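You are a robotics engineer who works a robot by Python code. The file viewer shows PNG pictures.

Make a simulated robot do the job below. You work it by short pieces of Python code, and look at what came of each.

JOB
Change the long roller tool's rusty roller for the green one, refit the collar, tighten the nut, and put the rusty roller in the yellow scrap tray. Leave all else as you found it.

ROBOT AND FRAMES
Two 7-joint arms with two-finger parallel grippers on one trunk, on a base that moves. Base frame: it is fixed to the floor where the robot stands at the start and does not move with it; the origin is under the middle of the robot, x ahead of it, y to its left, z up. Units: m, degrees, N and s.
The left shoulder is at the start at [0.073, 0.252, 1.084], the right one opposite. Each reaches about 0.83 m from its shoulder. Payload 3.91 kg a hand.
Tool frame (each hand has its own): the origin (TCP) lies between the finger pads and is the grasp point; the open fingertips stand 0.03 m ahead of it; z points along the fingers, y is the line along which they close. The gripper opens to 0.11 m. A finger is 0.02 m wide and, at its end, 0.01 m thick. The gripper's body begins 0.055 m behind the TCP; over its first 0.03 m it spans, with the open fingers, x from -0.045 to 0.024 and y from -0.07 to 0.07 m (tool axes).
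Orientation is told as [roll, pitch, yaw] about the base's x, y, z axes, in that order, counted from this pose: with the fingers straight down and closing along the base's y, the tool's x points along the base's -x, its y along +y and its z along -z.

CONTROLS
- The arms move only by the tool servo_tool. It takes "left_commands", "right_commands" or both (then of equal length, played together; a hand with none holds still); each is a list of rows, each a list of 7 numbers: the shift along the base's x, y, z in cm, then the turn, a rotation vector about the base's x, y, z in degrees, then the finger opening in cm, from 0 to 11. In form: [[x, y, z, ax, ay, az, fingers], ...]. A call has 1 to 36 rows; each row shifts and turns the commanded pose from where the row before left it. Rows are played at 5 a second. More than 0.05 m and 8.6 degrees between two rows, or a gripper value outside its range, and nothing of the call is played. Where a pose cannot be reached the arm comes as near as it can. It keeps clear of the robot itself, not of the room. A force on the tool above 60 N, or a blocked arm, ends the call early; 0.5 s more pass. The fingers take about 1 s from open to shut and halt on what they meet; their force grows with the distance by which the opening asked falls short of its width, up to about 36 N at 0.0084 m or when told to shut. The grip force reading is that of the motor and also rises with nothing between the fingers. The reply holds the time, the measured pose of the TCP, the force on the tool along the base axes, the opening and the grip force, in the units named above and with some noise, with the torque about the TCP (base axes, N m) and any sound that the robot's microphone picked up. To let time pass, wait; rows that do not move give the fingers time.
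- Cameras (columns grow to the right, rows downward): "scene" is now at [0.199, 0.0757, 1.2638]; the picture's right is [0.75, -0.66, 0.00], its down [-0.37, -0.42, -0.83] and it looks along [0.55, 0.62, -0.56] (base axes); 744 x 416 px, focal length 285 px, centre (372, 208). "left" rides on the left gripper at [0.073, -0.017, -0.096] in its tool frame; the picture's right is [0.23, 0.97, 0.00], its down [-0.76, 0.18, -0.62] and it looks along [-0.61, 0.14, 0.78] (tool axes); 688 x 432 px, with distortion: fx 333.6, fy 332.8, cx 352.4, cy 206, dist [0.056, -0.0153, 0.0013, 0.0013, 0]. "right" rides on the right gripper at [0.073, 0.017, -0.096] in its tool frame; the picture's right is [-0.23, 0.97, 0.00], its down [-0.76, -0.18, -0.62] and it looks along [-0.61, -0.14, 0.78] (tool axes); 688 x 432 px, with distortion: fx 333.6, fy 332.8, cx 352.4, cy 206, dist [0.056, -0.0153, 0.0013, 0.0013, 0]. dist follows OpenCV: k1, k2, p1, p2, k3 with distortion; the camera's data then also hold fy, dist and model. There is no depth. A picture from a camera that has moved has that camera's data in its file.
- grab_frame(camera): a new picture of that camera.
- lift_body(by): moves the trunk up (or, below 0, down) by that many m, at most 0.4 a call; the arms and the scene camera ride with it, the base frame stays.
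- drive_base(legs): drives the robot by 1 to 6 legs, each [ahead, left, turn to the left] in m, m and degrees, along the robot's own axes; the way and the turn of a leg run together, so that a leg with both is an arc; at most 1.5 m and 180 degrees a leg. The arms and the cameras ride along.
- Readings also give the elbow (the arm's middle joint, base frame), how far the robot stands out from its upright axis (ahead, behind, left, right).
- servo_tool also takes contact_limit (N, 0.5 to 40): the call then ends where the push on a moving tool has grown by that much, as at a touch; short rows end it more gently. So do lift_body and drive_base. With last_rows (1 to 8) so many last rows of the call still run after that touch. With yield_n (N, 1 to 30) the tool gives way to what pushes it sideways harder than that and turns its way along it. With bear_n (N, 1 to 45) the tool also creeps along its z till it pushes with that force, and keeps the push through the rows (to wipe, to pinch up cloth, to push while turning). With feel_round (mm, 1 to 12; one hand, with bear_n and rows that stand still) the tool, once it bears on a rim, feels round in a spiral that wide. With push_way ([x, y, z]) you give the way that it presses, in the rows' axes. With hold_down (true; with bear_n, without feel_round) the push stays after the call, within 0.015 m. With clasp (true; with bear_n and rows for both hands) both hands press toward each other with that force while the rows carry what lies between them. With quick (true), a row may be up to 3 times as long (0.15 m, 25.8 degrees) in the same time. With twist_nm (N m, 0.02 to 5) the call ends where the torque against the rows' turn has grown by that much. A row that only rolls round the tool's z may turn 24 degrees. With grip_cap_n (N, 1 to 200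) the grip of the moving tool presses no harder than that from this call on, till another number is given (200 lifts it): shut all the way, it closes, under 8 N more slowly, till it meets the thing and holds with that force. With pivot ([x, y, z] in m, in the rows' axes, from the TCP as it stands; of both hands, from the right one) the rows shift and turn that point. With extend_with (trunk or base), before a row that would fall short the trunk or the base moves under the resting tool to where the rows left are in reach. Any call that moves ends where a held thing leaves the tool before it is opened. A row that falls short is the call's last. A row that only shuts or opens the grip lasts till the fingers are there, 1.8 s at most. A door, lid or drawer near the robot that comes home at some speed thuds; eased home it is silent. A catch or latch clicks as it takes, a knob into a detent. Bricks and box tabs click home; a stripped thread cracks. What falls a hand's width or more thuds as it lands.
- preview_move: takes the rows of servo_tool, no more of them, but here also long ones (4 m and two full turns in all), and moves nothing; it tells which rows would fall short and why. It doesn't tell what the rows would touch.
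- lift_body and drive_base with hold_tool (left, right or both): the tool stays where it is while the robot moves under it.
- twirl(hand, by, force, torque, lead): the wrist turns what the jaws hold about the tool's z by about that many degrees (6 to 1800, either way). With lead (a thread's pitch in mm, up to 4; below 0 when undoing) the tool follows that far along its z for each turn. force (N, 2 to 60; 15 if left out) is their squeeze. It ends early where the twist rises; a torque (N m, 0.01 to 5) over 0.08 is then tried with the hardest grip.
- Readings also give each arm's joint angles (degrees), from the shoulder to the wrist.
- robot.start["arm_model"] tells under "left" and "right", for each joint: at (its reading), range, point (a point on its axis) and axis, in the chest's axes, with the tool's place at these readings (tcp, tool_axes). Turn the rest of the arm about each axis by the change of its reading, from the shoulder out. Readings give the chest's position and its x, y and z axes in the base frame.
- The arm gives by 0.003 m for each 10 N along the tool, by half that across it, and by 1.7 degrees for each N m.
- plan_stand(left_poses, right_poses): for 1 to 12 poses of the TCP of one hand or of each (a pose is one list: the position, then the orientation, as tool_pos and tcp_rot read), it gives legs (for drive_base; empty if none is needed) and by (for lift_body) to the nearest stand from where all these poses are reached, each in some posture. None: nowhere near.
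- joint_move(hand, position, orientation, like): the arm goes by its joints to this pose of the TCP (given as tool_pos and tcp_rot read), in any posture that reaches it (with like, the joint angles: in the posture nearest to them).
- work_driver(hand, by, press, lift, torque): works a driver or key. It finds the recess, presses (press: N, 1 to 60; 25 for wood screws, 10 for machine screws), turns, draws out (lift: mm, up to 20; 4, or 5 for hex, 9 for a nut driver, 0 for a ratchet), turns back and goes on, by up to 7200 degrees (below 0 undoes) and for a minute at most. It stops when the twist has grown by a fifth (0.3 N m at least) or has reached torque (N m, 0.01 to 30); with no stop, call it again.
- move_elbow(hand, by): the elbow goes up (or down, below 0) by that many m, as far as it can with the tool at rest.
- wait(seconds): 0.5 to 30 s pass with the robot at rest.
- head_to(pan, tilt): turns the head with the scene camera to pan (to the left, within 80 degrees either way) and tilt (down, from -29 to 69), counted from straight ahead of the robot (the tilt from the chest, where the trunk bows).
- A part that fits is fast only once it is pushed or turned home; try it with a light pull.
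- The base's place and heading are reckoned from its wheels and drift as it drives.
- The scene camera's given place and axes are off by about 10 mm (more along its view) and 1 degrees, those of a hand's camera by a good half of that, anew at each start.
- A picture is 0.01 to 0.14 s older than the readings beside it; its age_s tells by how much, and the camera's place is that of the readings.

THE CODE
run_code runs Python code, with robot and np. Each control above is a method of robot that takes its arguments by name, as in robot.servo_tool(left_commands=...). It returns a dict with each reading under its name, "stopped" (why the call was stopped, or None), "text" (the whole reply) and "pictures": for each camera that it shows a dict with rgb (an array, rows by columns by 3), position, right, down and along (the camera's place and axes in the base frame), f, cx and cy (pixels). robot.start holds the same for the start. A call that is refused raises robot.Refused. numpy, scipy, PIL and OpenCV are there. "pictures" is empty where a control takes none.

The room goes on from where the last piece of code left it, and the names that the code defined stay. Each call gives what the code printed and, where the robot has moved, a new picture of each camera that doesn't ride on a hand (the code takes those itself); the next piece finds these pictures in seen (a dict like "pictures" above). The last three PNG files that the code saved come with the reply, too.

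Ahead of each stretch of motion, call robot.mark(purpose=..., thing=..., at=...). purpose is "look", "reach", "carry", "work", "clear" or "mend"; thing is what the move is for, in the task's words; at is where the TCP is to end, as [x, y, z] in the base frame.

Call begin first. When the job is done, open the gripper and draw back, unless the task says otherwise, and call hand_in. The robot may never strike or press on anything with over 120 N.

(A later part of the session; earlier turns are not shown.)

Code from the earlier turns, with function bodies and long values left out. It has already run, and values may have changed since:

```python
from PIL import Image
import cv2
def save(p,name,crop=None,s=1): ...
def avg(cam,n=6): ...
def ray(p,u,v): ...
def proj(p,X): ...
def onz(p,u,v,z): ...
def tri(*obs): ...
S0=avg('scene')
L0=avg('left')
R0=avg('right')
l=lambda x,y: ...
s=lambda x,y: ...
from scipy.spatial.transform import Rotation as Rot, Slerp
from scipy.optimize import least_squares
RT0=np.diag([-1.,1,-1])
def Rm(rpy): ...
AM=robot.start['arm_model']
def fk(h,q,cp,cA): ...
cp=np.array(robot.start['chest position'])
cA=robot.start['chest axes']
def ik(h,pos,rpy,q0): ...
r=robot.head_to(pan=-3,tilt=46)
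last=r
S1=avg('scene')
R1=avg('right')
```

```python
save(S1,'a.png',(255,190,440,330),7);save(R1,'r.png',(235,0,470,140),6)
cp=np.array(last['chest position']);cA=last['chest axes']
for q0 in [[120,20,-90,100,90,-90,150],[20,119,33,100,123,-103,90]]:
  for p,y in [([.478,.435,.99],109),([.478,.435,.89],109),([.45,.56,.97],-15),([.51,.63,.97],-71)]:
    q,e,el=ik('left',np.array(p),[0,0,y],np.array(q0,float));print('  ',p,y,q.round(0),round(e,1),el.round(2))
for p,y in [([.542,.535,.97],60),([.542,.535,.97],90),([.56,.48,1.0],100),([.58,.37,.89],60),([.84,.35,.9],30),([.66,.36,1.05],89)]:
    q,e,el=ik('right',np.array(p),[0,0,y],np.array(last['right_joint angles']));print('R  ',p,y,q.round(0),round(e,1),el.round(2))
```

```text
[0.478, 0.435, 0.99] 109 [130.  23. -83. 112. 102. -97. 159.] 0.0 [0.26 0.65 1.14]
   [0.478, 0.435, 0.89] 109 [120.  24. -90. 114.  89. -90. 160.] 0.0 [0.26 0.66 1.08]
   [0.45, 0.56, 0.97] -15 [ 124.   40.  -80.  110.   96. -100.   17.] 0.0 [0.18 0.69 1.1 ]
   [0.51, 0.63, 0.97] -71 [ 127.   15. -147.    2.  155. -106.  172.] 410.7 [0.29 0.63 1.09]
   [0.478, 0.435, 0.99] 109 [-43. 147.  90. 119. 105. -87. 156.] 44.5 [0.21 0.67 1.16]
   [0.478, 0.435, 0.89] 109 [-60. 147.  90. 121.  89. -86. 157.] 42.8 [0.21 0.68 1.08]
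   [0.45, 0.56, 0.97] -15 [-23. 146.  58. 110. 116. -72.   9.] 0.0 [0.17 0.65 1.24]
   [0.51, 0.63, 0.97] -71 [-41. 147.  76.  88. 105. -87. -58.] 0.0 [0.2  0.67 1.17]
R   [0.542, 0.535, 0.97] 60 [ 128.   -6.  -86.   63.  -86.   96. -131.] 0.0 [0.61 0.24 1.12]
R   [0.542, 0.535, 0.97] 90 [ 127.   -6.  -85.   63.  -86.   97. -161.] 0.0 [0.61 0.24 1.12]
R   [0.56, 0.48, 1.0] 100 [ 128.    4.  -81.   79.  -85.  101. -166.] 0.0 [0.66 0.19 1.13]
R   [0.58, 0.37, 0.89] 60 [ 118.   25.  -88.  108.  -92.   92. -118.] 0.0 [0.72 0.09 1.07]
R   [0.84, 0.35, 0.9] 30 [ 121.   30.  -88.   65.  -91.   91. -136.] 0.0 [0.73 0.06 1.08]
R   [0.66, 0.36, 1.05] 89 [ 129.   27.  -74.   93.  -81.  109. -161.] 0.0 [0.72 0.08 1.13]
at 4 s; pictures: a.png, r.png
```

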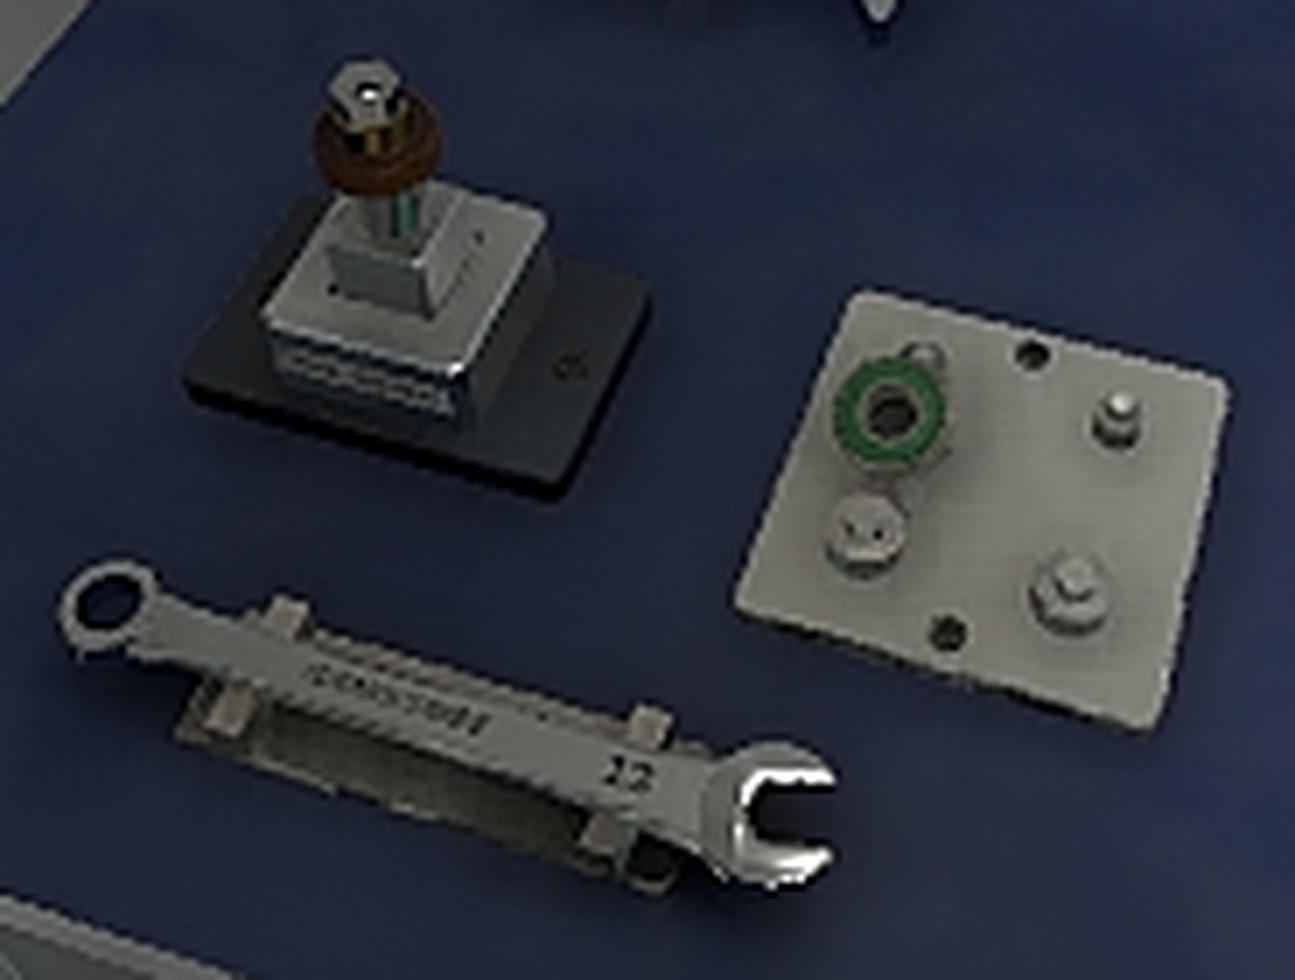

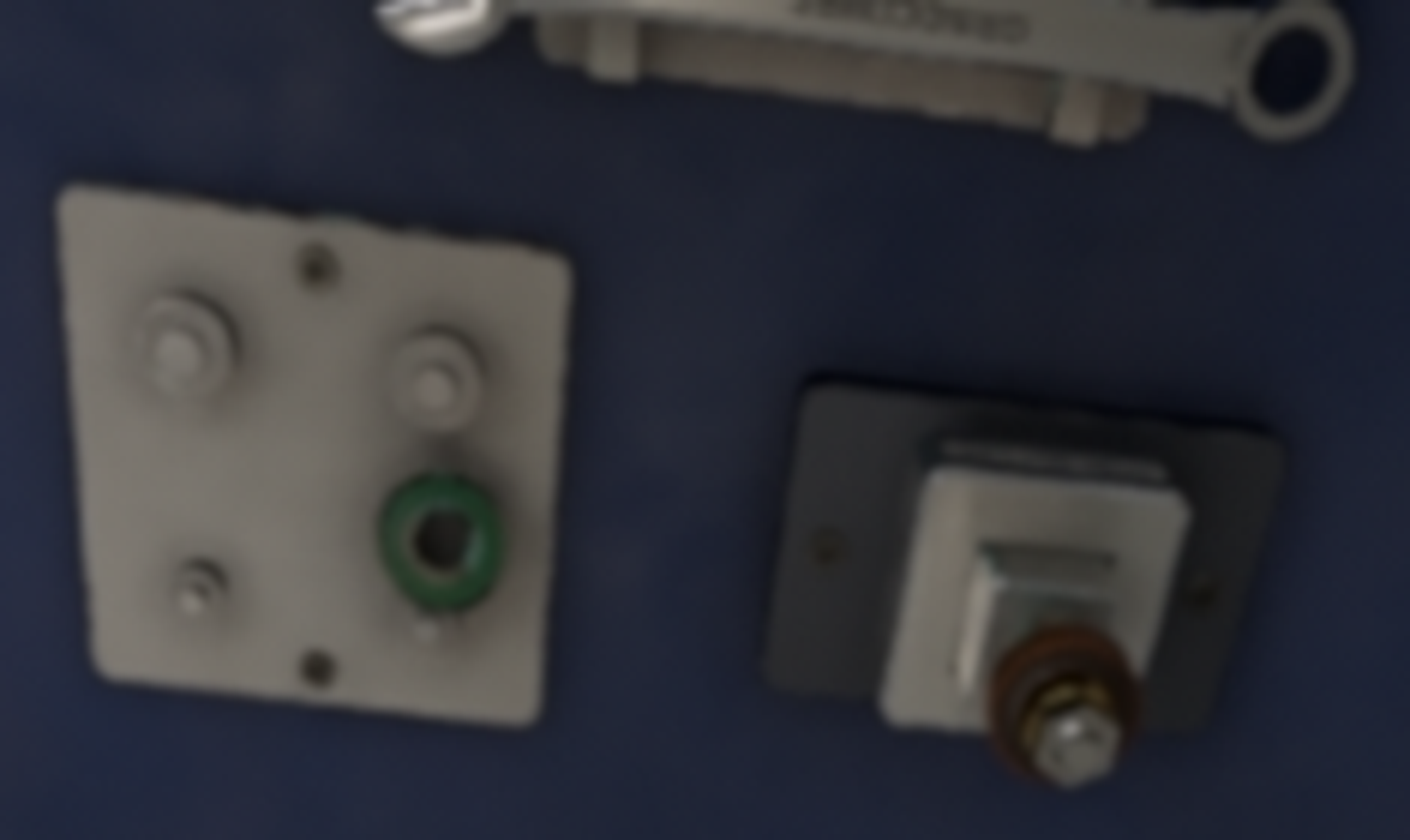

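```python
s=lambda x,y:(S1,255+x/7-.5,190+y/7-.5)
l=lambda x,y:(R1,235+x/6-.5,y/6-.5)
for k,(a,b) in {'nut':((1077,745),(365,88)),'green':((442,540),(890,410)),'hole1':((316,266),(948,634)),'hole2':((317,668),(1032,354)),'ring':((1293,68),(111,603)),'post1':((612,62),(651,720)),'post2':((1076,128),(287,614))}.items(): print(k,tri(l(*a),s(*b)))
def pose(h,r=None):
    r=r or last; return np.array(r[h+'_tool_pos']),Rm(r[h+'_tcp_rot'])
CMD={h:[*pose(h),11.] for h in('left','right')}
def show(r,hs=('left','right')):
    print('t',r['clock'],'stopped',r['stopped'])
    for h in hs: print(h,r[h+'_tool_pos'],r[h+'_tcp_rot'],'F',r[h+'_contact_force'],'T',r[h+'_torque'],'open',r[h+'_opening'],r[h+'_grip_force'],'q',r[h+'_joint angles'])
    known=('clock','left_','right_','trunk','robot x','stands','chest','head pan')
    for ln in r['text'].split('\n'):
        if not ln.startswith(known) or 'mean' in ln: print('  >',ln)
def plan(h,wps,rpy=None,op=None,v=.035,w=8.,nmin=2,rspan=(0,1)):
    p0,Ra,o0=CMD[h]; wps=np.atleast_2d(np.array(wps,float)); P=np.vstack([p0,wps])
    for _ in range(3):
        if len(P)>2:
            Q=[P[0]]
            for i in range(1,len(P)-1):
                a=P[i-1]-P[i];b=P[i+1]-P[i];c=min(np.linalg.norm(a),np.linalg.norm(b))*.3
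                Q+=[P[i]+a/np.linalg.norm(a)*c,P[i]+b/np.linalg.norm(b)*c]
            P=np.array(Q+[P[-1]])
    d=np.r_[0,np.cumsum(np.linalg.norm(np.diff(P,axis=0),axis=1))]
    Rb=Ra if rpy is None else (Rm(rpy) if np.ndim(rpy)==1 else rpy); o1=o0 if op is None else op
    rv=Rot.from_matrix(Rb@Ra.T).as_rotvec(degrees=True)
    n=max(nmin,int(np.ceil(1.33*max(d[-1]/v,np.linalg.norm(rv)/w/(rspan[1]-rspan[0])))))
    t=(np.arange(n)+.5)/n;vel=np.minimum(1,np.minimum(t,1-t)/.25);sx=np.r_[0,np.cumsum(vel)/vel.sum()]
    X=np.stack([np.interp(sx*d[-1],d,P[:,i]) for i in range(3)],1) if d[-1]>0 else np.tile(p0,(n+1,1))
    sr=np.clip((sx-rspan[0])/(rspan[1]-rspan[0]),0,1)
    rows=[[*((X[i+1]-X[i])*100),*(rv*(sr[i+1]-sr[i])),o0+(o1-o0)*min(1,sx[i+1]*1.3)] for i in range(n)]
    return [[float(x) for x in r_] for r_ in rows],[P[-1].copy(),Rb,o1]
def go(h,wps,rpy=None,op=None,v=.035,w=8.,nmin=2,rspan=(0,1),still=0,quiet=False,**kw):
    global last
    rows,end=plan(h,wps,rpy,op,v,w,nmin,rspan)
    rows+=[[0,0,0,0,0,0,end[2]]]*still
    r=robot.servo_tool(**{h+'_commands':rows},**kw);last=r
    CMD[h]=end if not(r['stopped'] or 'bear_n' in kw or 'yield_n' in kw) else [*pose(h,r),end[2]]
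    if not quiet: show(r,[h]);print('  err mm',((pose(h,r)[0]-end[0])*1000).round(1))
    return r
robot.mark(purpose='reach',thing='nut',at=[.66,.33,1.02])
r=go('right',[.66,.33,1.02],[0,0,89],op=4.0)
R2=avg('right');save(R2,'r.png',s=2)
```

```text
nut (array([0.5459, 0.5283, 0.9412]), [0.0038, 0.0038])
green (array([0.5836, 0.4128, 0.8778]), [0.0018, 0.0018])
hole1 (array([0.5483, 0.373 , 0.8708]), [0.0017, 0.0017])
hole2 (array([0.6253, 0.3993, 0.8656]), [0.0008, 0.0008])
ring (array([0.4442, 0.5156, 0.8803]), [0.0054, 0.0054])
post1 (array([0.4935, 0.4091, 0.8763]), [0.003, 0.003])
post2 (array([0.4679, 0.4893, 0.8704]), [0.0041, 0.0041])
t 6.9 stopped None
right [0.6602, 0.3293, 1.0219] [0.1, -0.1, 89.3] F [-0.4, -0.8, -0.3] T [0.01, -0.02, -0.03] open 0.0401 0.3 q [133.7, 34.3, -84.4, 101.3, -76.8, 100.2, -161.4]
  > right joints allow a turn about the tool's z of: [350.0, -10.0]
  err mm [ 0.2 -0.7  1.9]
at 7 s; pictures: scene, r.png
```

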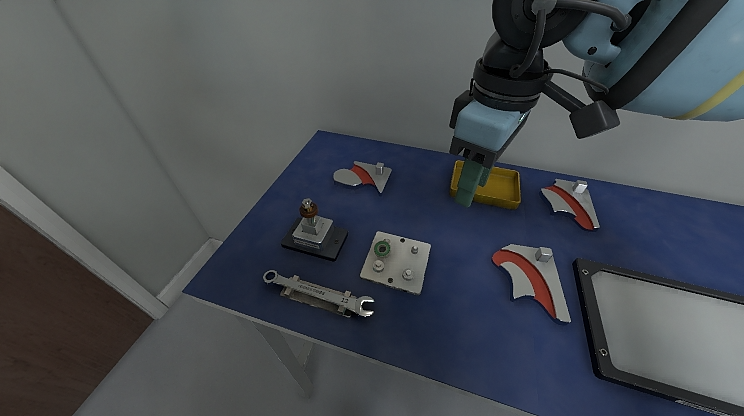

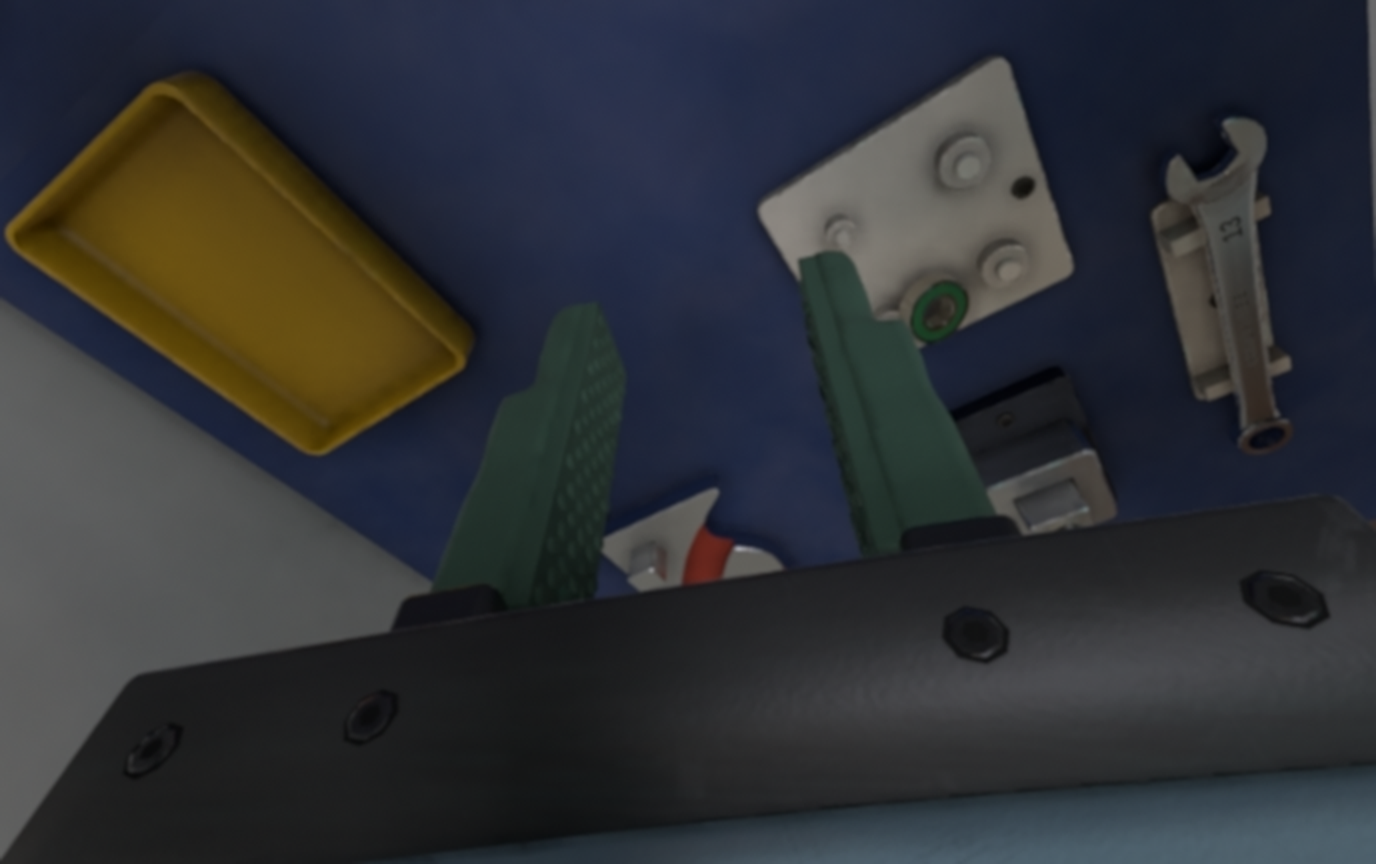

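```python
def savg(p,name,crop,s,g=.7):
    q=dict(p);q['rgb']=(255*(p['rgb']/255.)**g).astype(np.uint8);save(q,name,crop,s)
savg(R2,'r.png',(370,20,660,240),5)
```

```text
at 7 s; pictures: r.png
```

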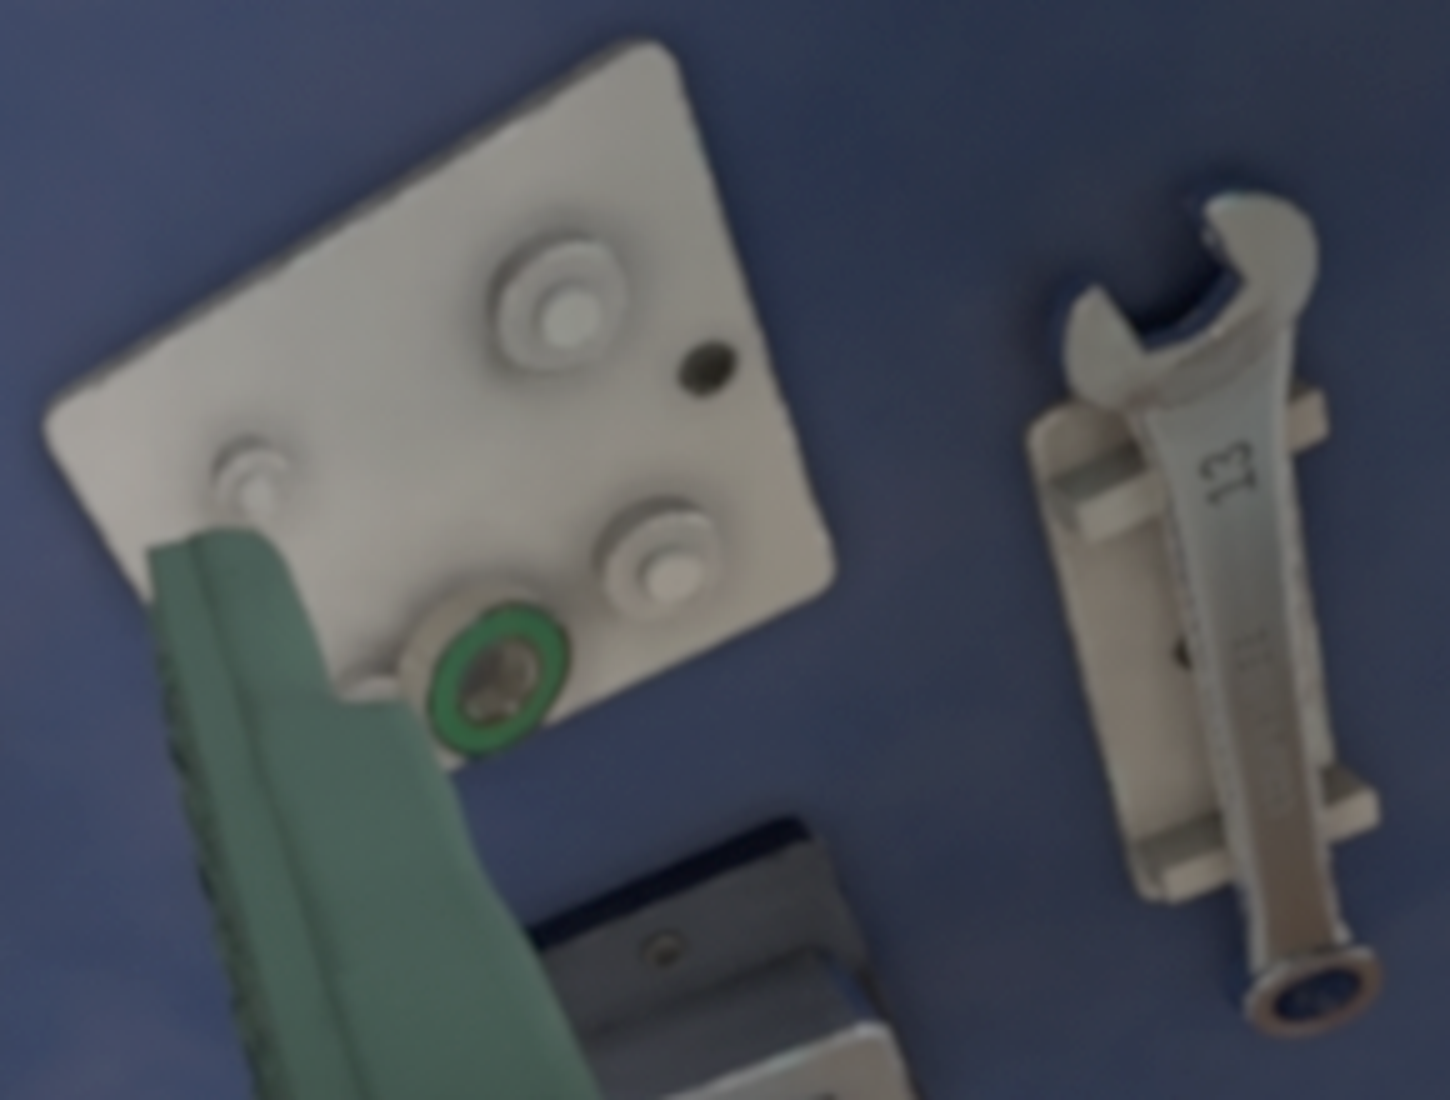

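```python
VIEWS={};OBS={}
def addv(name,p,cam,old=False): VIEWS[name]=(p,cam,old)
def addo(name,org,sc,**pts):
    for k,(x,y) in pts.items(): OBS[(name,k)]=(org[0]+x/sc-.5,org[1]+y/sc-.5)
addv('L0',L0,'left',1);addv('S0',S0,'scene',1);addv('S1',S1,'scene');addv('R1',R1,'right');addv('R2',R2,'right')
addo('L0',(240,50),6,nut=(1056,870),green=(466,728),hole1=(310,533),hole2=(387,836),ring=(1155,202),pegA=(208,640),pegB=(432,610),pegC=(265,812),bscrew=(818,657),bscrew2=(1192,624),post1=(525,326),post2=(961,277),post3=(502,196),post4=(957,143),n13=(503,267))
addo('S0',(310,170),10,nut=(437,122),green=(898,528),hole1=(919,716),hole2=(1056,523),ring=(126,567),bscrew=(590,472),post1=(610,728),post2=(287,603))
addo('S1',(255,190),7,nut=(365,88),green=(890,410),hole1=(948,634),hole2=(1032,354),ring=(111,603),post1=(651,720),post2=(287,614),post3=(603,835),post4=(226,716),pegA=(1076,574),pegC=(1122,400),bscrew=(569,366),n13=(628,774))
addo('R1',(235,0),6,nut=(1077,745),green=(442,540),hole1=(316,266),hole2=(317,668),ring=(1293,68),post1=(612,62),post2=(1076,128),pegA=(177,351),pegB=(433,388),pegC=(196,594),pegD=(427,628),bscrew=(826,545),bscrew2=(1201,597))
addo('R2',(370,20),5,green=(499,678),hole1=(708,367),ring=(1315,992),post1=(1103,516),post2=(1185,880),pegA=(567,319),pegB=(671,577),pegC=(256,497),bscrew=(663,947),n13=(1228,475))
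CAL={c:np.zeros(6) for c in('left','right','scene')};DR=np.zeros(3)
def cal(p,cam,old=False,c=None,dr=None,e=None):
    c=CAL[cam] if c is None else c;dr=DR if dr is None else dr
    if e is not None:c=c+e
    A=np.stack([p['right'],p['down'],p['along']],1);pos=p['position']+A@c[:3];A=A@Rot.from_rotvec(c[3:]).as_matrix()
    if old:
        Z=Rot.from_rotvec([0,0,dr[2]]).as_matrix();pos=Z@pos+[dr[0],dr[1],0];A=Z@A
    q=dict(p);q.update(position=pos,right=A[:,0],down=A[:,1],along=A[:,2]);return q
PT={};EXTRA=[];PE={}
def ba(verbose=True):
    global DR
    names=sorted({k for _,k in OBS if sum(kk==k for _,kk in OBS)>1});cams=list(CAL);vs=list(VIEWS)
    X0=[tri(*[(cal(*VIEWS[v]),*uv) for (v,kk),uv in OBS.items() if kk==k])[0] for k in names]
    def un(x): return {c:x[6*i:6*i+6] for i,c in enumerate(cams)},x[18:21],dict(zip(vs,x[21:21+6*len(vs)].reshape(-1,6))),dict(zip(names,x[21+6*len(vs):].reshape(-1,3)))
    def f(x,rep=False):
        C,dr,E,X=un(x);res=[]
        for v,(p,cam,old) in VIEWS.items():
            ks=[k for (vv,k) in OBS if vv==v and k in X]
            if ks:
                e=proj(cal(p,cam,old,C[cam],dr,E[v]),np.array([X[k] for k in ks]))-np.array([OBS[(v,k)] for k in ks]);res+=list(e.ravel()/.5)
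                if rep: print(v,'rms',np.sqrt((e**2).mean()).round(2),{k:ee.round(1).tolist() for k,ee in zip(ks,e) if abs(ee).max()>1.2})
            res+=list(E[v]/([.0003]*3+[.0012]*3))
        for c in cams: res+=list(C[c]/(np.array([.004]*3+[.007]*3)*(2 if c=='scene' else 1)))
        res+=list(dr/[.01,.01,.02])
        for g in EXTRA: res+=list(g(C,X))
        return np.array(res)
    x0=np.r_[np.concatenate([CAL[c] for c in cams]),DR,np.zeros(6*len(vs)),np.ravel(X0)]
    s_=least_squares(f,x0,loss='soft_l1',f_scale=2,x_scale=.001);C,DR,E,X=un(s_.x);CAL.update(C);PT.update(X);PE.update(E)
    sd=np.sqrt(np.diag(np.linalg.inv(s_.jac.T@s_.jac)));Cs,_,_,Xs=un(sd)
    if verbose:
        f(s_.x,True)
        for c in cams: print(c,(C[c]*1000).round(1),(Cs[c]*1000).round(1))
        print('drift',DR)
        for k in names: print(k,X[k],(Xs[k]*1000).round(1))
ba()
```

```text
L0 rms 0.2 {}
S0 rms 0.16 {}
S1 rms 0.27 {}
R1 rms 0.35 {}
R2 rms 0.16 {}
left [ 0.   0.2 -4.6 -3.5 -3.2 -3.6] [2.6 2.9 3.4 5.8 5.6 5.8]
right [ 0.1 -2.6  7.  -6.1  3.5  3.5] [2.1 2.9 3.3 5.5 4.7 5.3]
scene [-3.5 -4.1 -8.  -4.6 -5.2 -2.2] [3.8 4.6 4.  6.9 7.4 6. ]
drift [ 0.001  -0.0024 -0.0075]
bscrew [0.5534 0.4897 0.8676] [2.1 1.6 4.2]
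bscrew2 [0.5299 0.567  0.8641] [2.7 2.3 6. ]
green [0.5836 0.4173 0.8757] [1.9 1.7 4.2]
hole1 [0.55   0.378  0.8647] [2.2 1.9 4.1]
hole2 [0.6253 0.4041 0.8641] [2.2 1.7 4.5]
n13 [0.481  0.4087 0.8757] [2.6 2.  4. ]
nut [0.5407 0.5273 0.9511] [2.2 1.7 4.2]
pegA [0.5732 0.3605 0.8759] [2.1 2.  4.2]
pegB [0.5574 0.4059 0.8746] [2.1 1.8 4.1]
pegC [0.6176 0.3765 0.8745] [1.8 1.8 4.3]
post1 [0.4938 0.4145 0.8705] [2.5 1.9 4. ]
post2 [0.4666 0.4938 0.8701] [2.6 1.8 4.2]
post3 [0.4697 0.406  0.8714] [2.8 2.1 4.8]
post4 [0.4421 0.4848 0.8724] [2.9 2.1 5. ]
ring [0.4433 0.5219 0.8761] [2.7 1.8 4.2]
at 7 s; pictures: none, as the robot has not moved
```

```python
robot.mark(purpose='reach',thing='wrench',at=[.473,.435,.90])
r=robot.joint_move(hand='left',position=[.470,.438,1.035],orientation=[0,0,108.7],like=[135,23,-83,108,105,-97,159]);last=r;show(r)
CMD['left']=[*pose('left'),11.]
L1=avg('left');savg(L1,'l.png',None,2,.8)
```

```text
t 11.8 stopped None
left [0.4709, 0.439, 1.0342] [0.1, 0.1, 108.5] F [1.1, -0.2, -0.7] T [-0.01, -0.01, 0.0] open 0.11 0.1 q [134.1, 24.0, -79.7, 110.1, 107.1, -100.2, 158.2]
right [0.66, 0.3296, 1.0216] [0.1, 0.0, 89.2] F [-0.9, 0.5, 0.7] T [0.02, 0.01, -0.01] open 0.0401 0.1 q [133.0, 34.2, -83.8, 101.3, -77.2, 100.5, -161.2]
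at 12 s; pictures: scene, l.png
```

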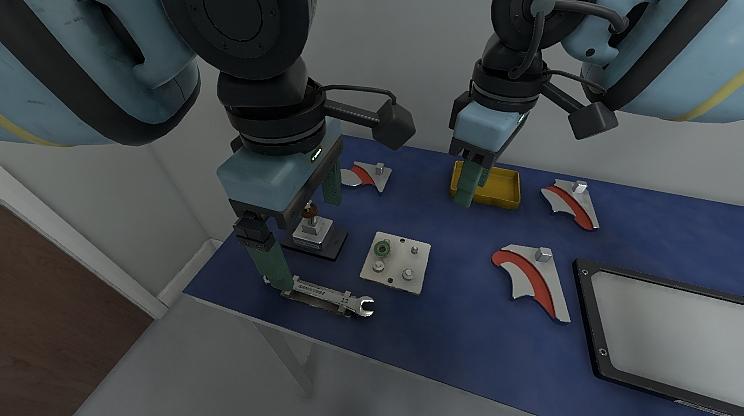

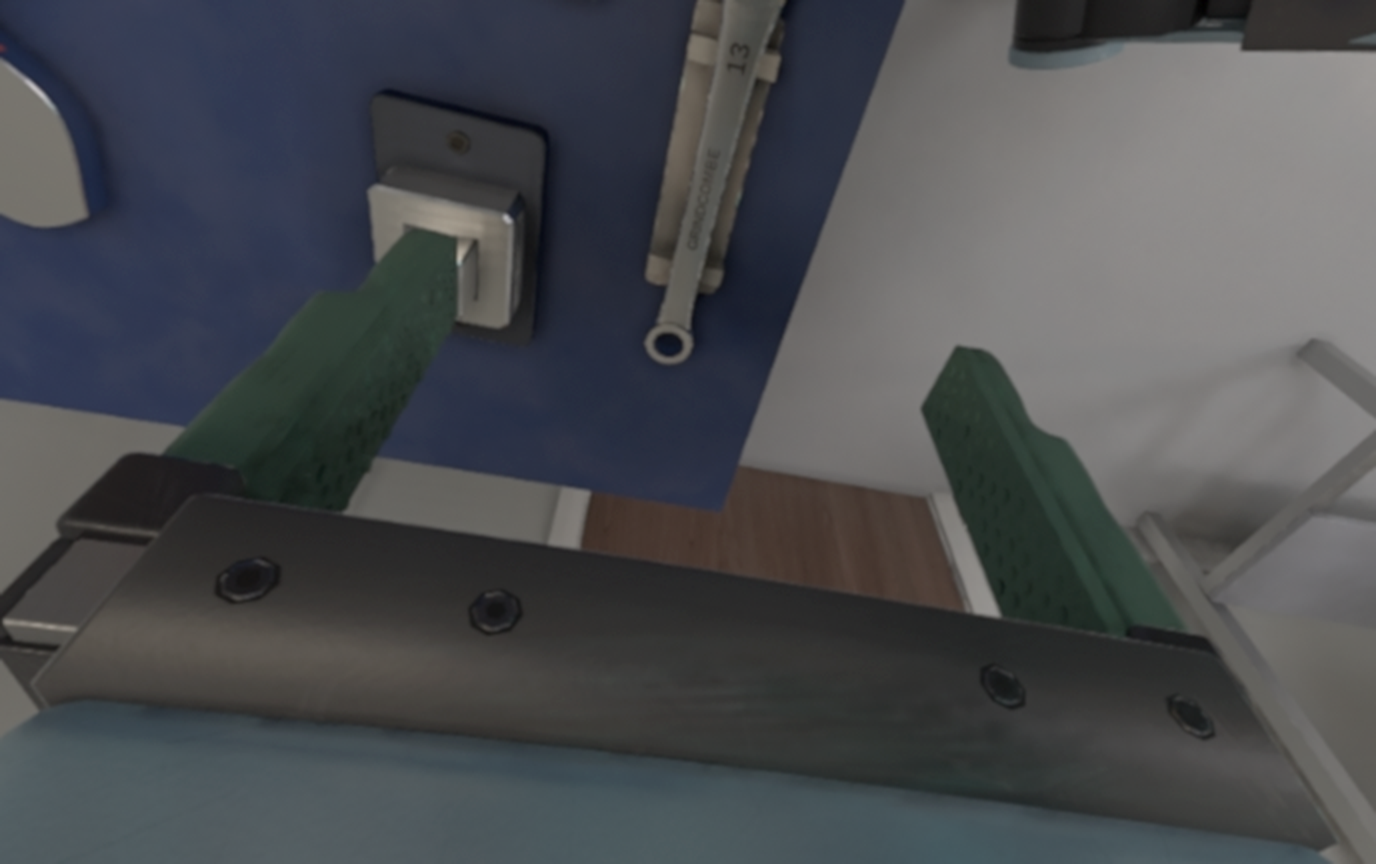

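```python
r=go('left',[.4725,.435,.945],[0,0,108.5],op=3.4,still=1)
L2=avg('left');savg(L2,'l2.png',(230,0,470,300),4,.8);savg(L1,'l1.png',(190,0,510,230),4,.8)
```

```text
t 13.2 stopped None
left [0.4712, 0.4341, 0.9453] [0.2, -0.1, 108.5] F [-0.2, -1.0, 0.8] T [-0.01, 0.03, 0.01] open 0.0343 0.1 q [129.4, 24.5, -89.8, 114.8, 98.7, -90.4, 159.6]
  > left joints allow a turn about the tool's z of: [330.0, -10.0]
  err mm [-1.3 -0.9  0.3]
at 13 s; pictures: scene, l2.png, l1.png
```

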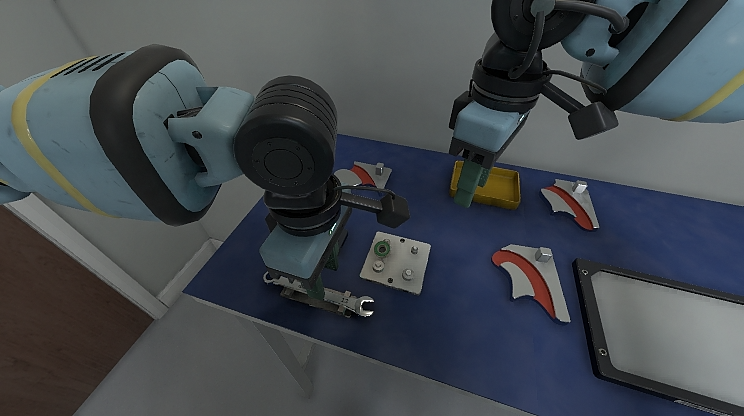

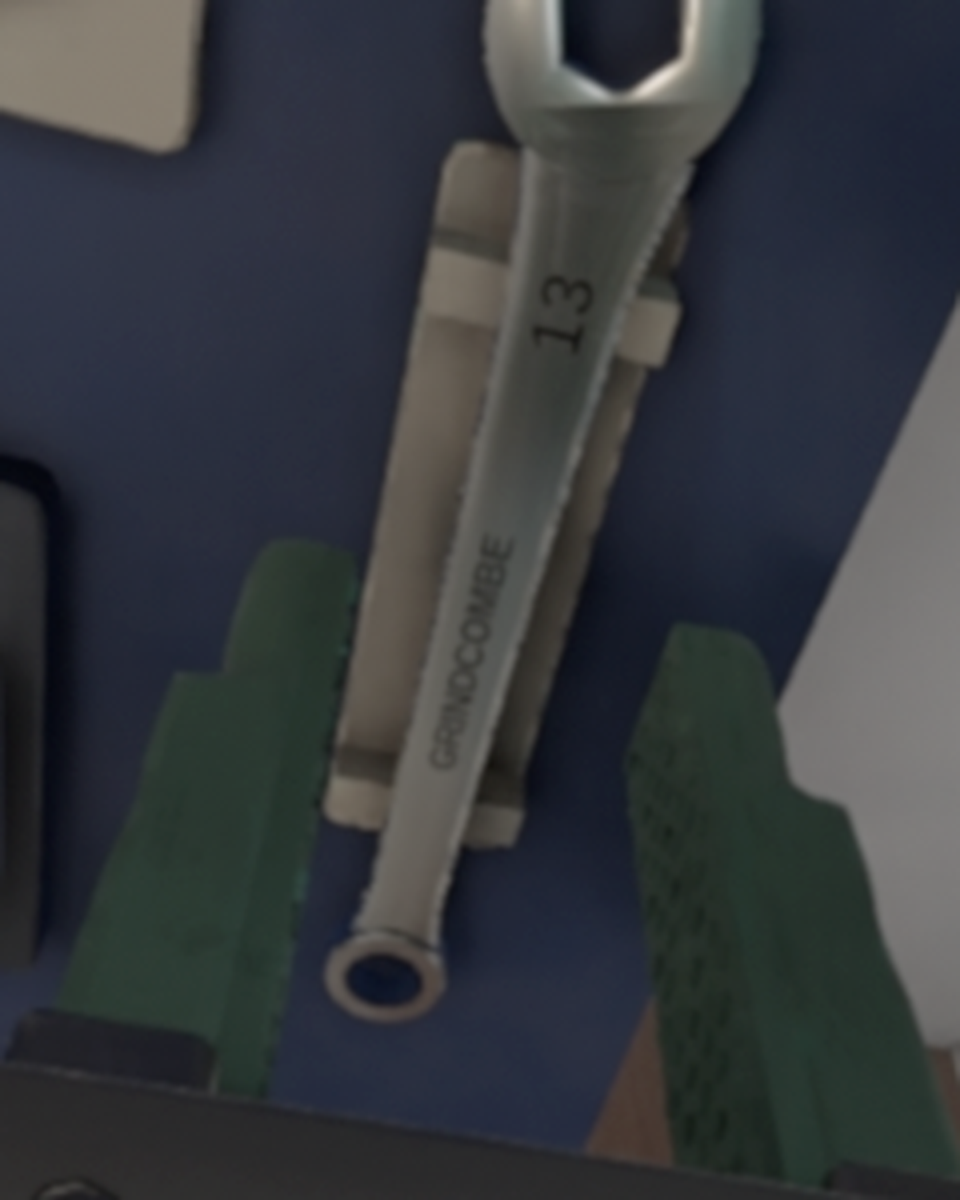

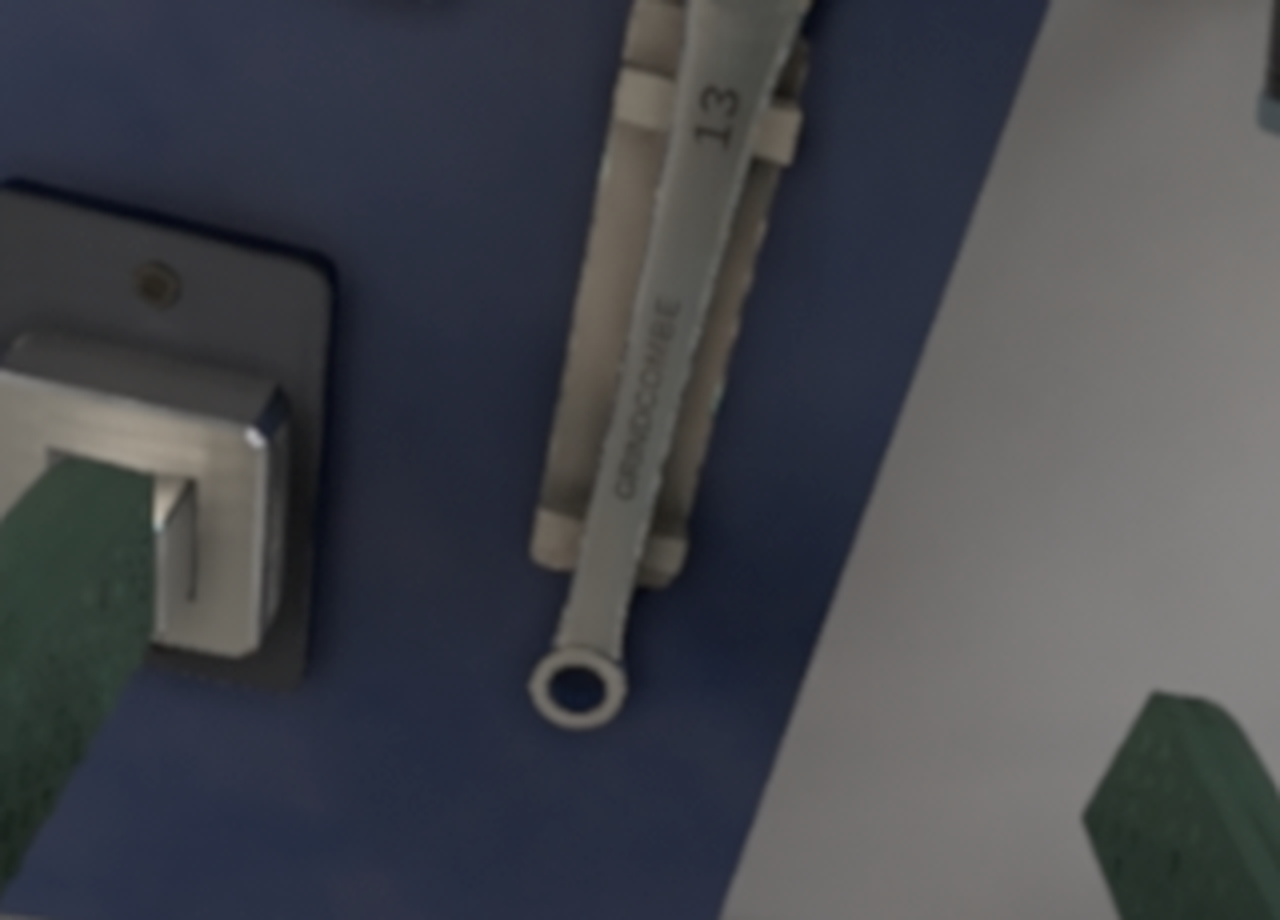

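```python
def rel(p,r,h):
    t,R=pose(h,r);A=np.stack([p['right'],p['down'],p['along']],1);return R.T@(p['position']-t),R.T@A
print(rel(L0,robot.start,'left'),rel(L2,last,'left'),rel(R0,robot.start,'right'),sep='\n')
R3=avg('right');print(rel(R3,last,'right'))
savg(R1,'r1.png',(180,80,540,240),4,.5);savg(R2,'r2.png',(230,100,470,260),5,.6);savg(R3,'r3.png',None,2,.7)
```

```text
(array([ 0.0728, -0.0159, -0.0949]), array([[ 0.2265, -0.7629, -0.6055],
       [ 0.974 ,  0.1756,  0.1432],
       [-0.0029, -0.6222,  0.7828]]))
(array([ 0.0733, -0.0166, -0.0971]), array([[ 0.2278, -0.7606, -0.6079],
       [ 0.9737,  0.1784,  0.1416],
       [ 0.0007, -0.6242,  0.7813]]))
(array([ 0.0723,  0.0167, -0.096 ]), array([[-0.2283, -0.761 , -0.6073],
       [ 0.9736, -0.1786, -0.1421],
       [-0.0002, -0.6238,  0.7816]]))
(array([ 0.0726,  0.0164, -0.0966]), array([[-0.228 , -0.76  , -0.6086],
       [ 0.9737, -0.1793, -0.1408],
       [-0.0022, -0.6246,  0.7809]]))
at 13 s; pictures: r1.png, r2.png, r3.png
```

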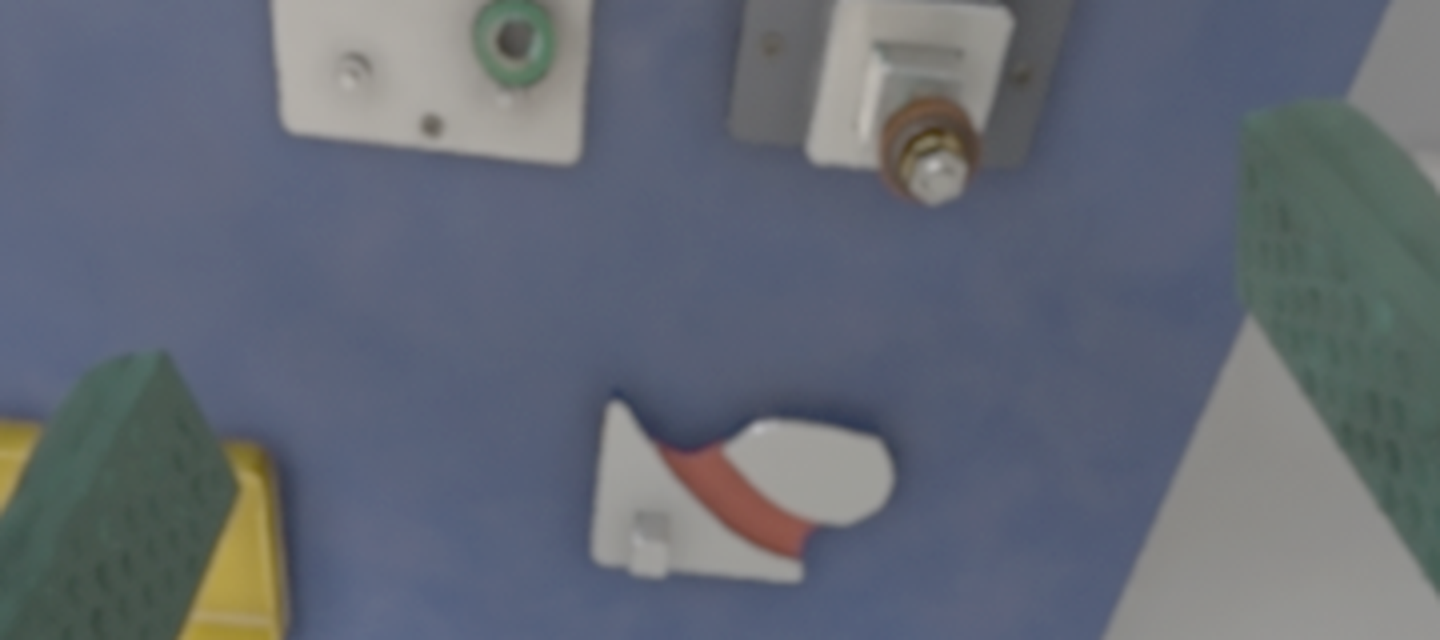

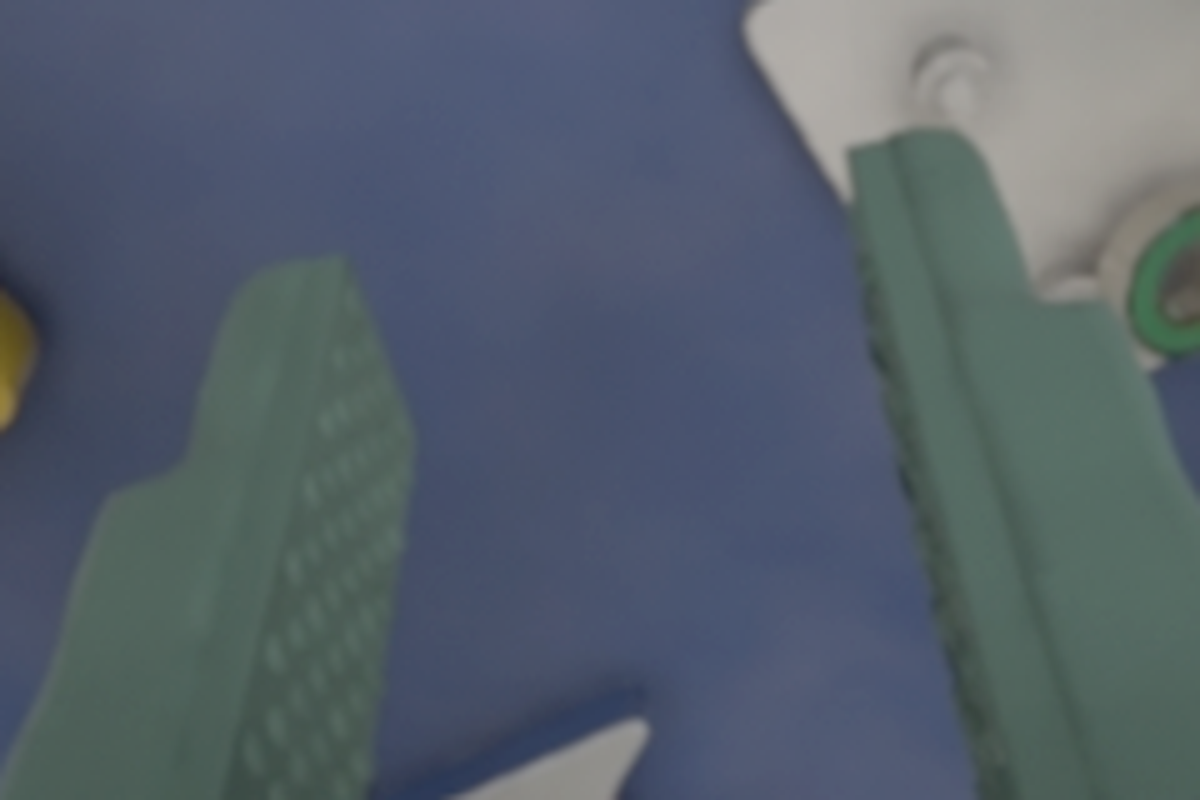

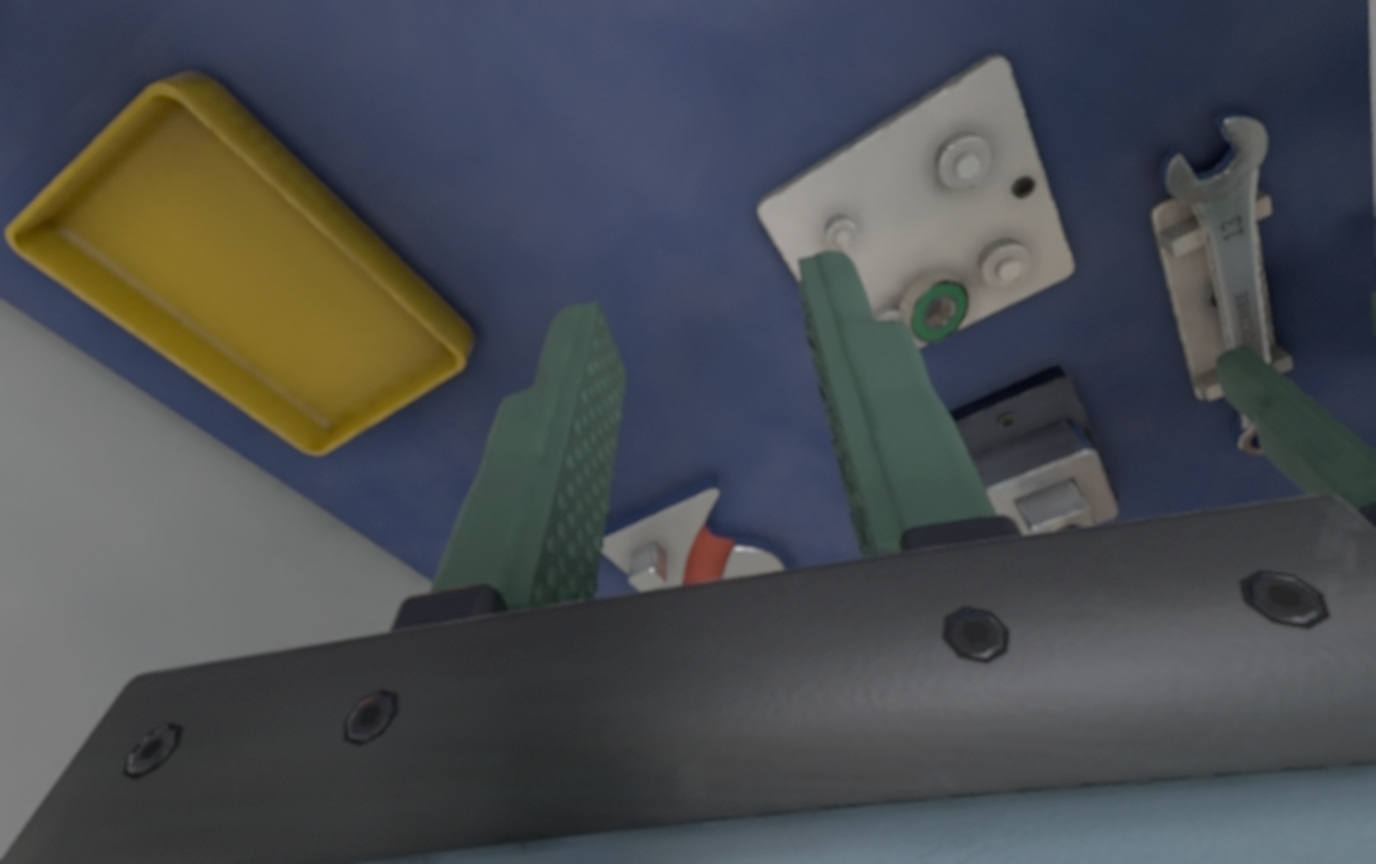

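```python
NOM={}
for h,sg in(('left',1),('right',-1)):
    rt=np.array([sg*.2277,.9737,0]);al=np.array([-.6078,sg*.1421,.7813]);rt/=np.linalg.norm(rt);al-=rt*(al@rt);al/=np.linalg.norm(al)
    NOM[h]=dict(position=np.array([.0728,-sg*.0167,-.096]),right=rt,down=np.cross(al,rt),along=al,f=L0['f'],fy=L0['fy'],cx=L0['cx'],cy=L0['cy'],dist=L0['dist'])
def tcp_of(p,h):
    n=NOM[h];R=np.stack([p['right'],p['down'],p['along']],1)@np.stack([n['right'],n['down'],n['along']],1).T
    R=Rot.from_matrix(R).as_matrix();return p['position']-R@n['position'],R
def rpy(R): return Rot.from_matrix(R@RT0).as_euler('xyz',degrees=True)
for p,h in((L0,'left'),(L1,'left'),(L2,'left'),(R1,'right'),(R2,'right'),(R3,'right')): t,R=tcp_of(p,h);print(t,rpy(R))
px=lambda o,s_,x,y:(o[0]+x/s_-.5,o[1]+y/s_-.5)
FT=[('left',.11,1,1,px((190,0),4,1154,692)),('left',.11,-1,1,px((190,0),4,1082,818)),('left',.11,1,-1,px((190,0),4,155,476)),('left',.11,-1,-1,px((190,0),4,156,640)),
('left',.0343,1,1,px((230,0),4,674,622)),('left',.0343,-1,1,px((230,0),4,625,765)),('left',.0343,1,-1,px((230,0),4,356,554)),
('right',.11,1,-1,px((180,80),4,166,350)),('right',.11,-1,-1,px((180,80),4,240,487)),('right',.11,1,1,px((180,80),4,1243,119)),('right',.11,-1,1,px((180,80),4,1238,295)),
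('right',.04,1,-1,px((230,100),5,343,255)),('right',.04,-1,-1,px((230,100),5,418,442)),('right',.04,1,1,px((230,100),5,847,149))]
def ftres(C,X,rep=False):
    def e(a): return np.concatenate([proj(cal(NOM[h],h,c=C[h]),[sx*a[0],sy*(o/2+a[2]),a[1]])[0]-uv for h,o,sx,sy,uv in FT]+[(a-[.01,.03,0])/[.001,.0015,.0007]*.6])/.6
    a=np.array([.01,.03,0]);e0=e(a);J=np.stack([(e(a+1e-4*np.eye(3)[i])-e0)/1e-4 for i in range(3)],1)
    a=a-np.linalg.lstsq(J,e0,rcond=None)[0]
    if rep: print('finger',a,(e(a)*.6).round(1))
    return e(a)
EXTRA[:]=[ftres]
addv('L1',L1,'left');addv('L2',L2,'left')
addo('L1',(190,0),4,ring=(578,688),n13=(716,118),bscrew=(156,285),txtE=(666,306),txtG=(624,490))
addo('L2',(230,0),4,ring=(385,977),n13=(563,313),txtE=(497,548),txtG=(443,759))
for k in list(OBS):
    if k[1].startswith('post'): del OBS[k]
addo('L1',(190,0),4,pc1=(614,120),pc2=(793,166));addo('L2',(230,0),4,pc1=(420,316),pc2=(666,368));addo('R2',(370,20),5,pc1=(1086,544),pc2=(1329,431));addo('L0',(240,50),6,pc1=(550,345),pc2=(521,172))
ba();ftres(CAL,PT,True);
```

```text
[0.4112 0.4338 1.1475] [ 0.0285  0.0773 -0.0691]
[0.4699 0.4384 1.0348] [  0.0425   0.1154 108.5351]
[0.4713 0.4336 0.9464] [  0.1602  -0.1096 108.504 ]
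[0.4959 0.4314 1.1916] [ 0.1594  0.007  39.1415]
[0.6604 0.3296 1.0225] [ 0.2394 -0.08   89.2525]
[0.6603 0.3298 1.0222] [ 0.2129 -0.0635 89.1828]
L0 rms 0.33 {}
S0 rms 0.21 {}
S1 rms 0.26 {}
R1 rms 0.33 {}
R2 rms 0.22 {}
L1 rms 0.29 {}
L2 rms 0.2 {}
left [-0.7 -3.3 -7.5 -8.4 -2.6 -6.3] [0.6 1.  1.2 3.4 3.6 2.1]
right [-1.  -1.4  3.2 -2.6  7.7  2.7] [0.4 0.9 1.2 2.5 2.1 1.6]
scene [ -4.   -2.2 -12.9  -2.2  -5.3  -2.8] [3.  2.9 2.  5.5 5.9 3.8]
drift [-0.0002 -0.0015 -0.0087]
bscrew [0.5515 0.4895 0.8682] [0.5 0.7 1.9]
bscrew2 [0.5276 0.5671 0.8641] [1.5 1.8 4.3]
green [0.582  0.4167 0.8759] [0.4 0.6 1.8]
hole1 [0.548  0.377  0.8649] [0.5 0.5 1.8]
hole2 [0.6241 0.4034 0.8641] [1.2 0.7 2.5]
n13 [0.4782 0.4075 0.8765] [0.5 0.5 1.7]
nut [0.5389 0.5275 0.951 ] [1.  1.1 2.3]
pc1 [0.4926 0.4184 0.8715] [0.5 0.5 1.8]
pc2 [0.4618 0.4075 0.8711] [0.5 0.5 1.8]
pegA [0.5715 0.3594 0.8759] [0.4 0.5 1.8]
pegB [0.5555 0.4051 0.8751] [0.5 0.6 1.8]
pegC [0.6164 0.3757 0.8743] [0.5 0.6 1.9]
ring [0.4403 0.5211 0.8776] [0.6 0.7 1.7]
txtE [0.4688 0.4381 0.8783] [0.8 1.1 3. ]
txtG [0.4564 0.4739 0.8774] [0.9 1.4 2.8]
finger [0.0098 0.0302 0.0009] [-0.2 -0.4 -0.7  0.4 -0.1  0.2 -0.3 -0.7  0.8  0.6  0.1 -0.8  0.5  0.5 -0.7 -0.2  0.8  0.7  0.2 -0.1 -0.1  0.   0.5  0.  -0.4 -0.  -0.4 -0.1 -0.1  0.1  0.8]
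at 13 s; pictures: none, as the robot has not moved
```

```python
def ortho(p,c,half,res=.0001,ang=0,g=.7,grid=.005,n=None):
    hx,hy=(half,half) if np.isscalar(half) else half
    a=np.radians(ang);ex=np.array([np.cos(a),np.sin(a),0]);ey=np.array([-np.sin(a),np.cos(a),0])
    if n is not None: ex=ex-n*(ex@n);ex/=np.linalg.norm(ex);ey=np.cross(n,ex)
    xs=np.arange(-hx,hx,res);ys=np.arange(hy,-hy,-res);X=np.array(c)+xs[None,:,None]*ex+ys[:,None,None]*ey
    Y=X-p['position'];z=Y@p['along'];x=Y@p['right']/z;y=Y@p['down']/z
    k1,k2,p1,p2,_=p.get('dist',np.zeros(5));r2=x*x+y*y;k=1+k1*r2+k2*r2*r2
    u=(x*k+2*p1*x*y+p2*(r2+2*x*x))*p['f']+p['cx'];v=(y*k+p1*(r2+2*y*y)+2*p2*x*y)*p.get('fy',p['f'])+p['cy']
    im=cv2.remap((255*(p['rgb']/255.)**g).astype(np.float32),u.astype(np.float32),v.astype(np.float32),cv2.INTER_LANCZOS4).clip(0,255).astype(np.uint8)
    if grid:
        for gx in np.arange(-int(hx/grid),int(hx/grid)+1)*grid:
            for gy in np.arange(-int(hy/grid),int(hy/grid)+1)*grid:
                cv2.circle(im,(int(round((gx+hx)/res)),int(round((hy-gy)/res))),2 if abs(gx)+abs(gy)<1e-9 else 1,(255,0,0),-1)
    return im
ring0=PT['ring'].copy();wd=np.array([np.cos(np.radians(108.45)),np.sin(np.radians(108.45)),0])
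c=ring0-wd*.075;c[2]=.877
Image.fromarray(np.vstack([ortho(cal(*VIEWS[v]),c,(.095,.02),.00014,108.45,grid=.01) for v in('L2','L1','L0','S1')])).save('o.png')
```

```text
at 13 s; pictures: o.png
```

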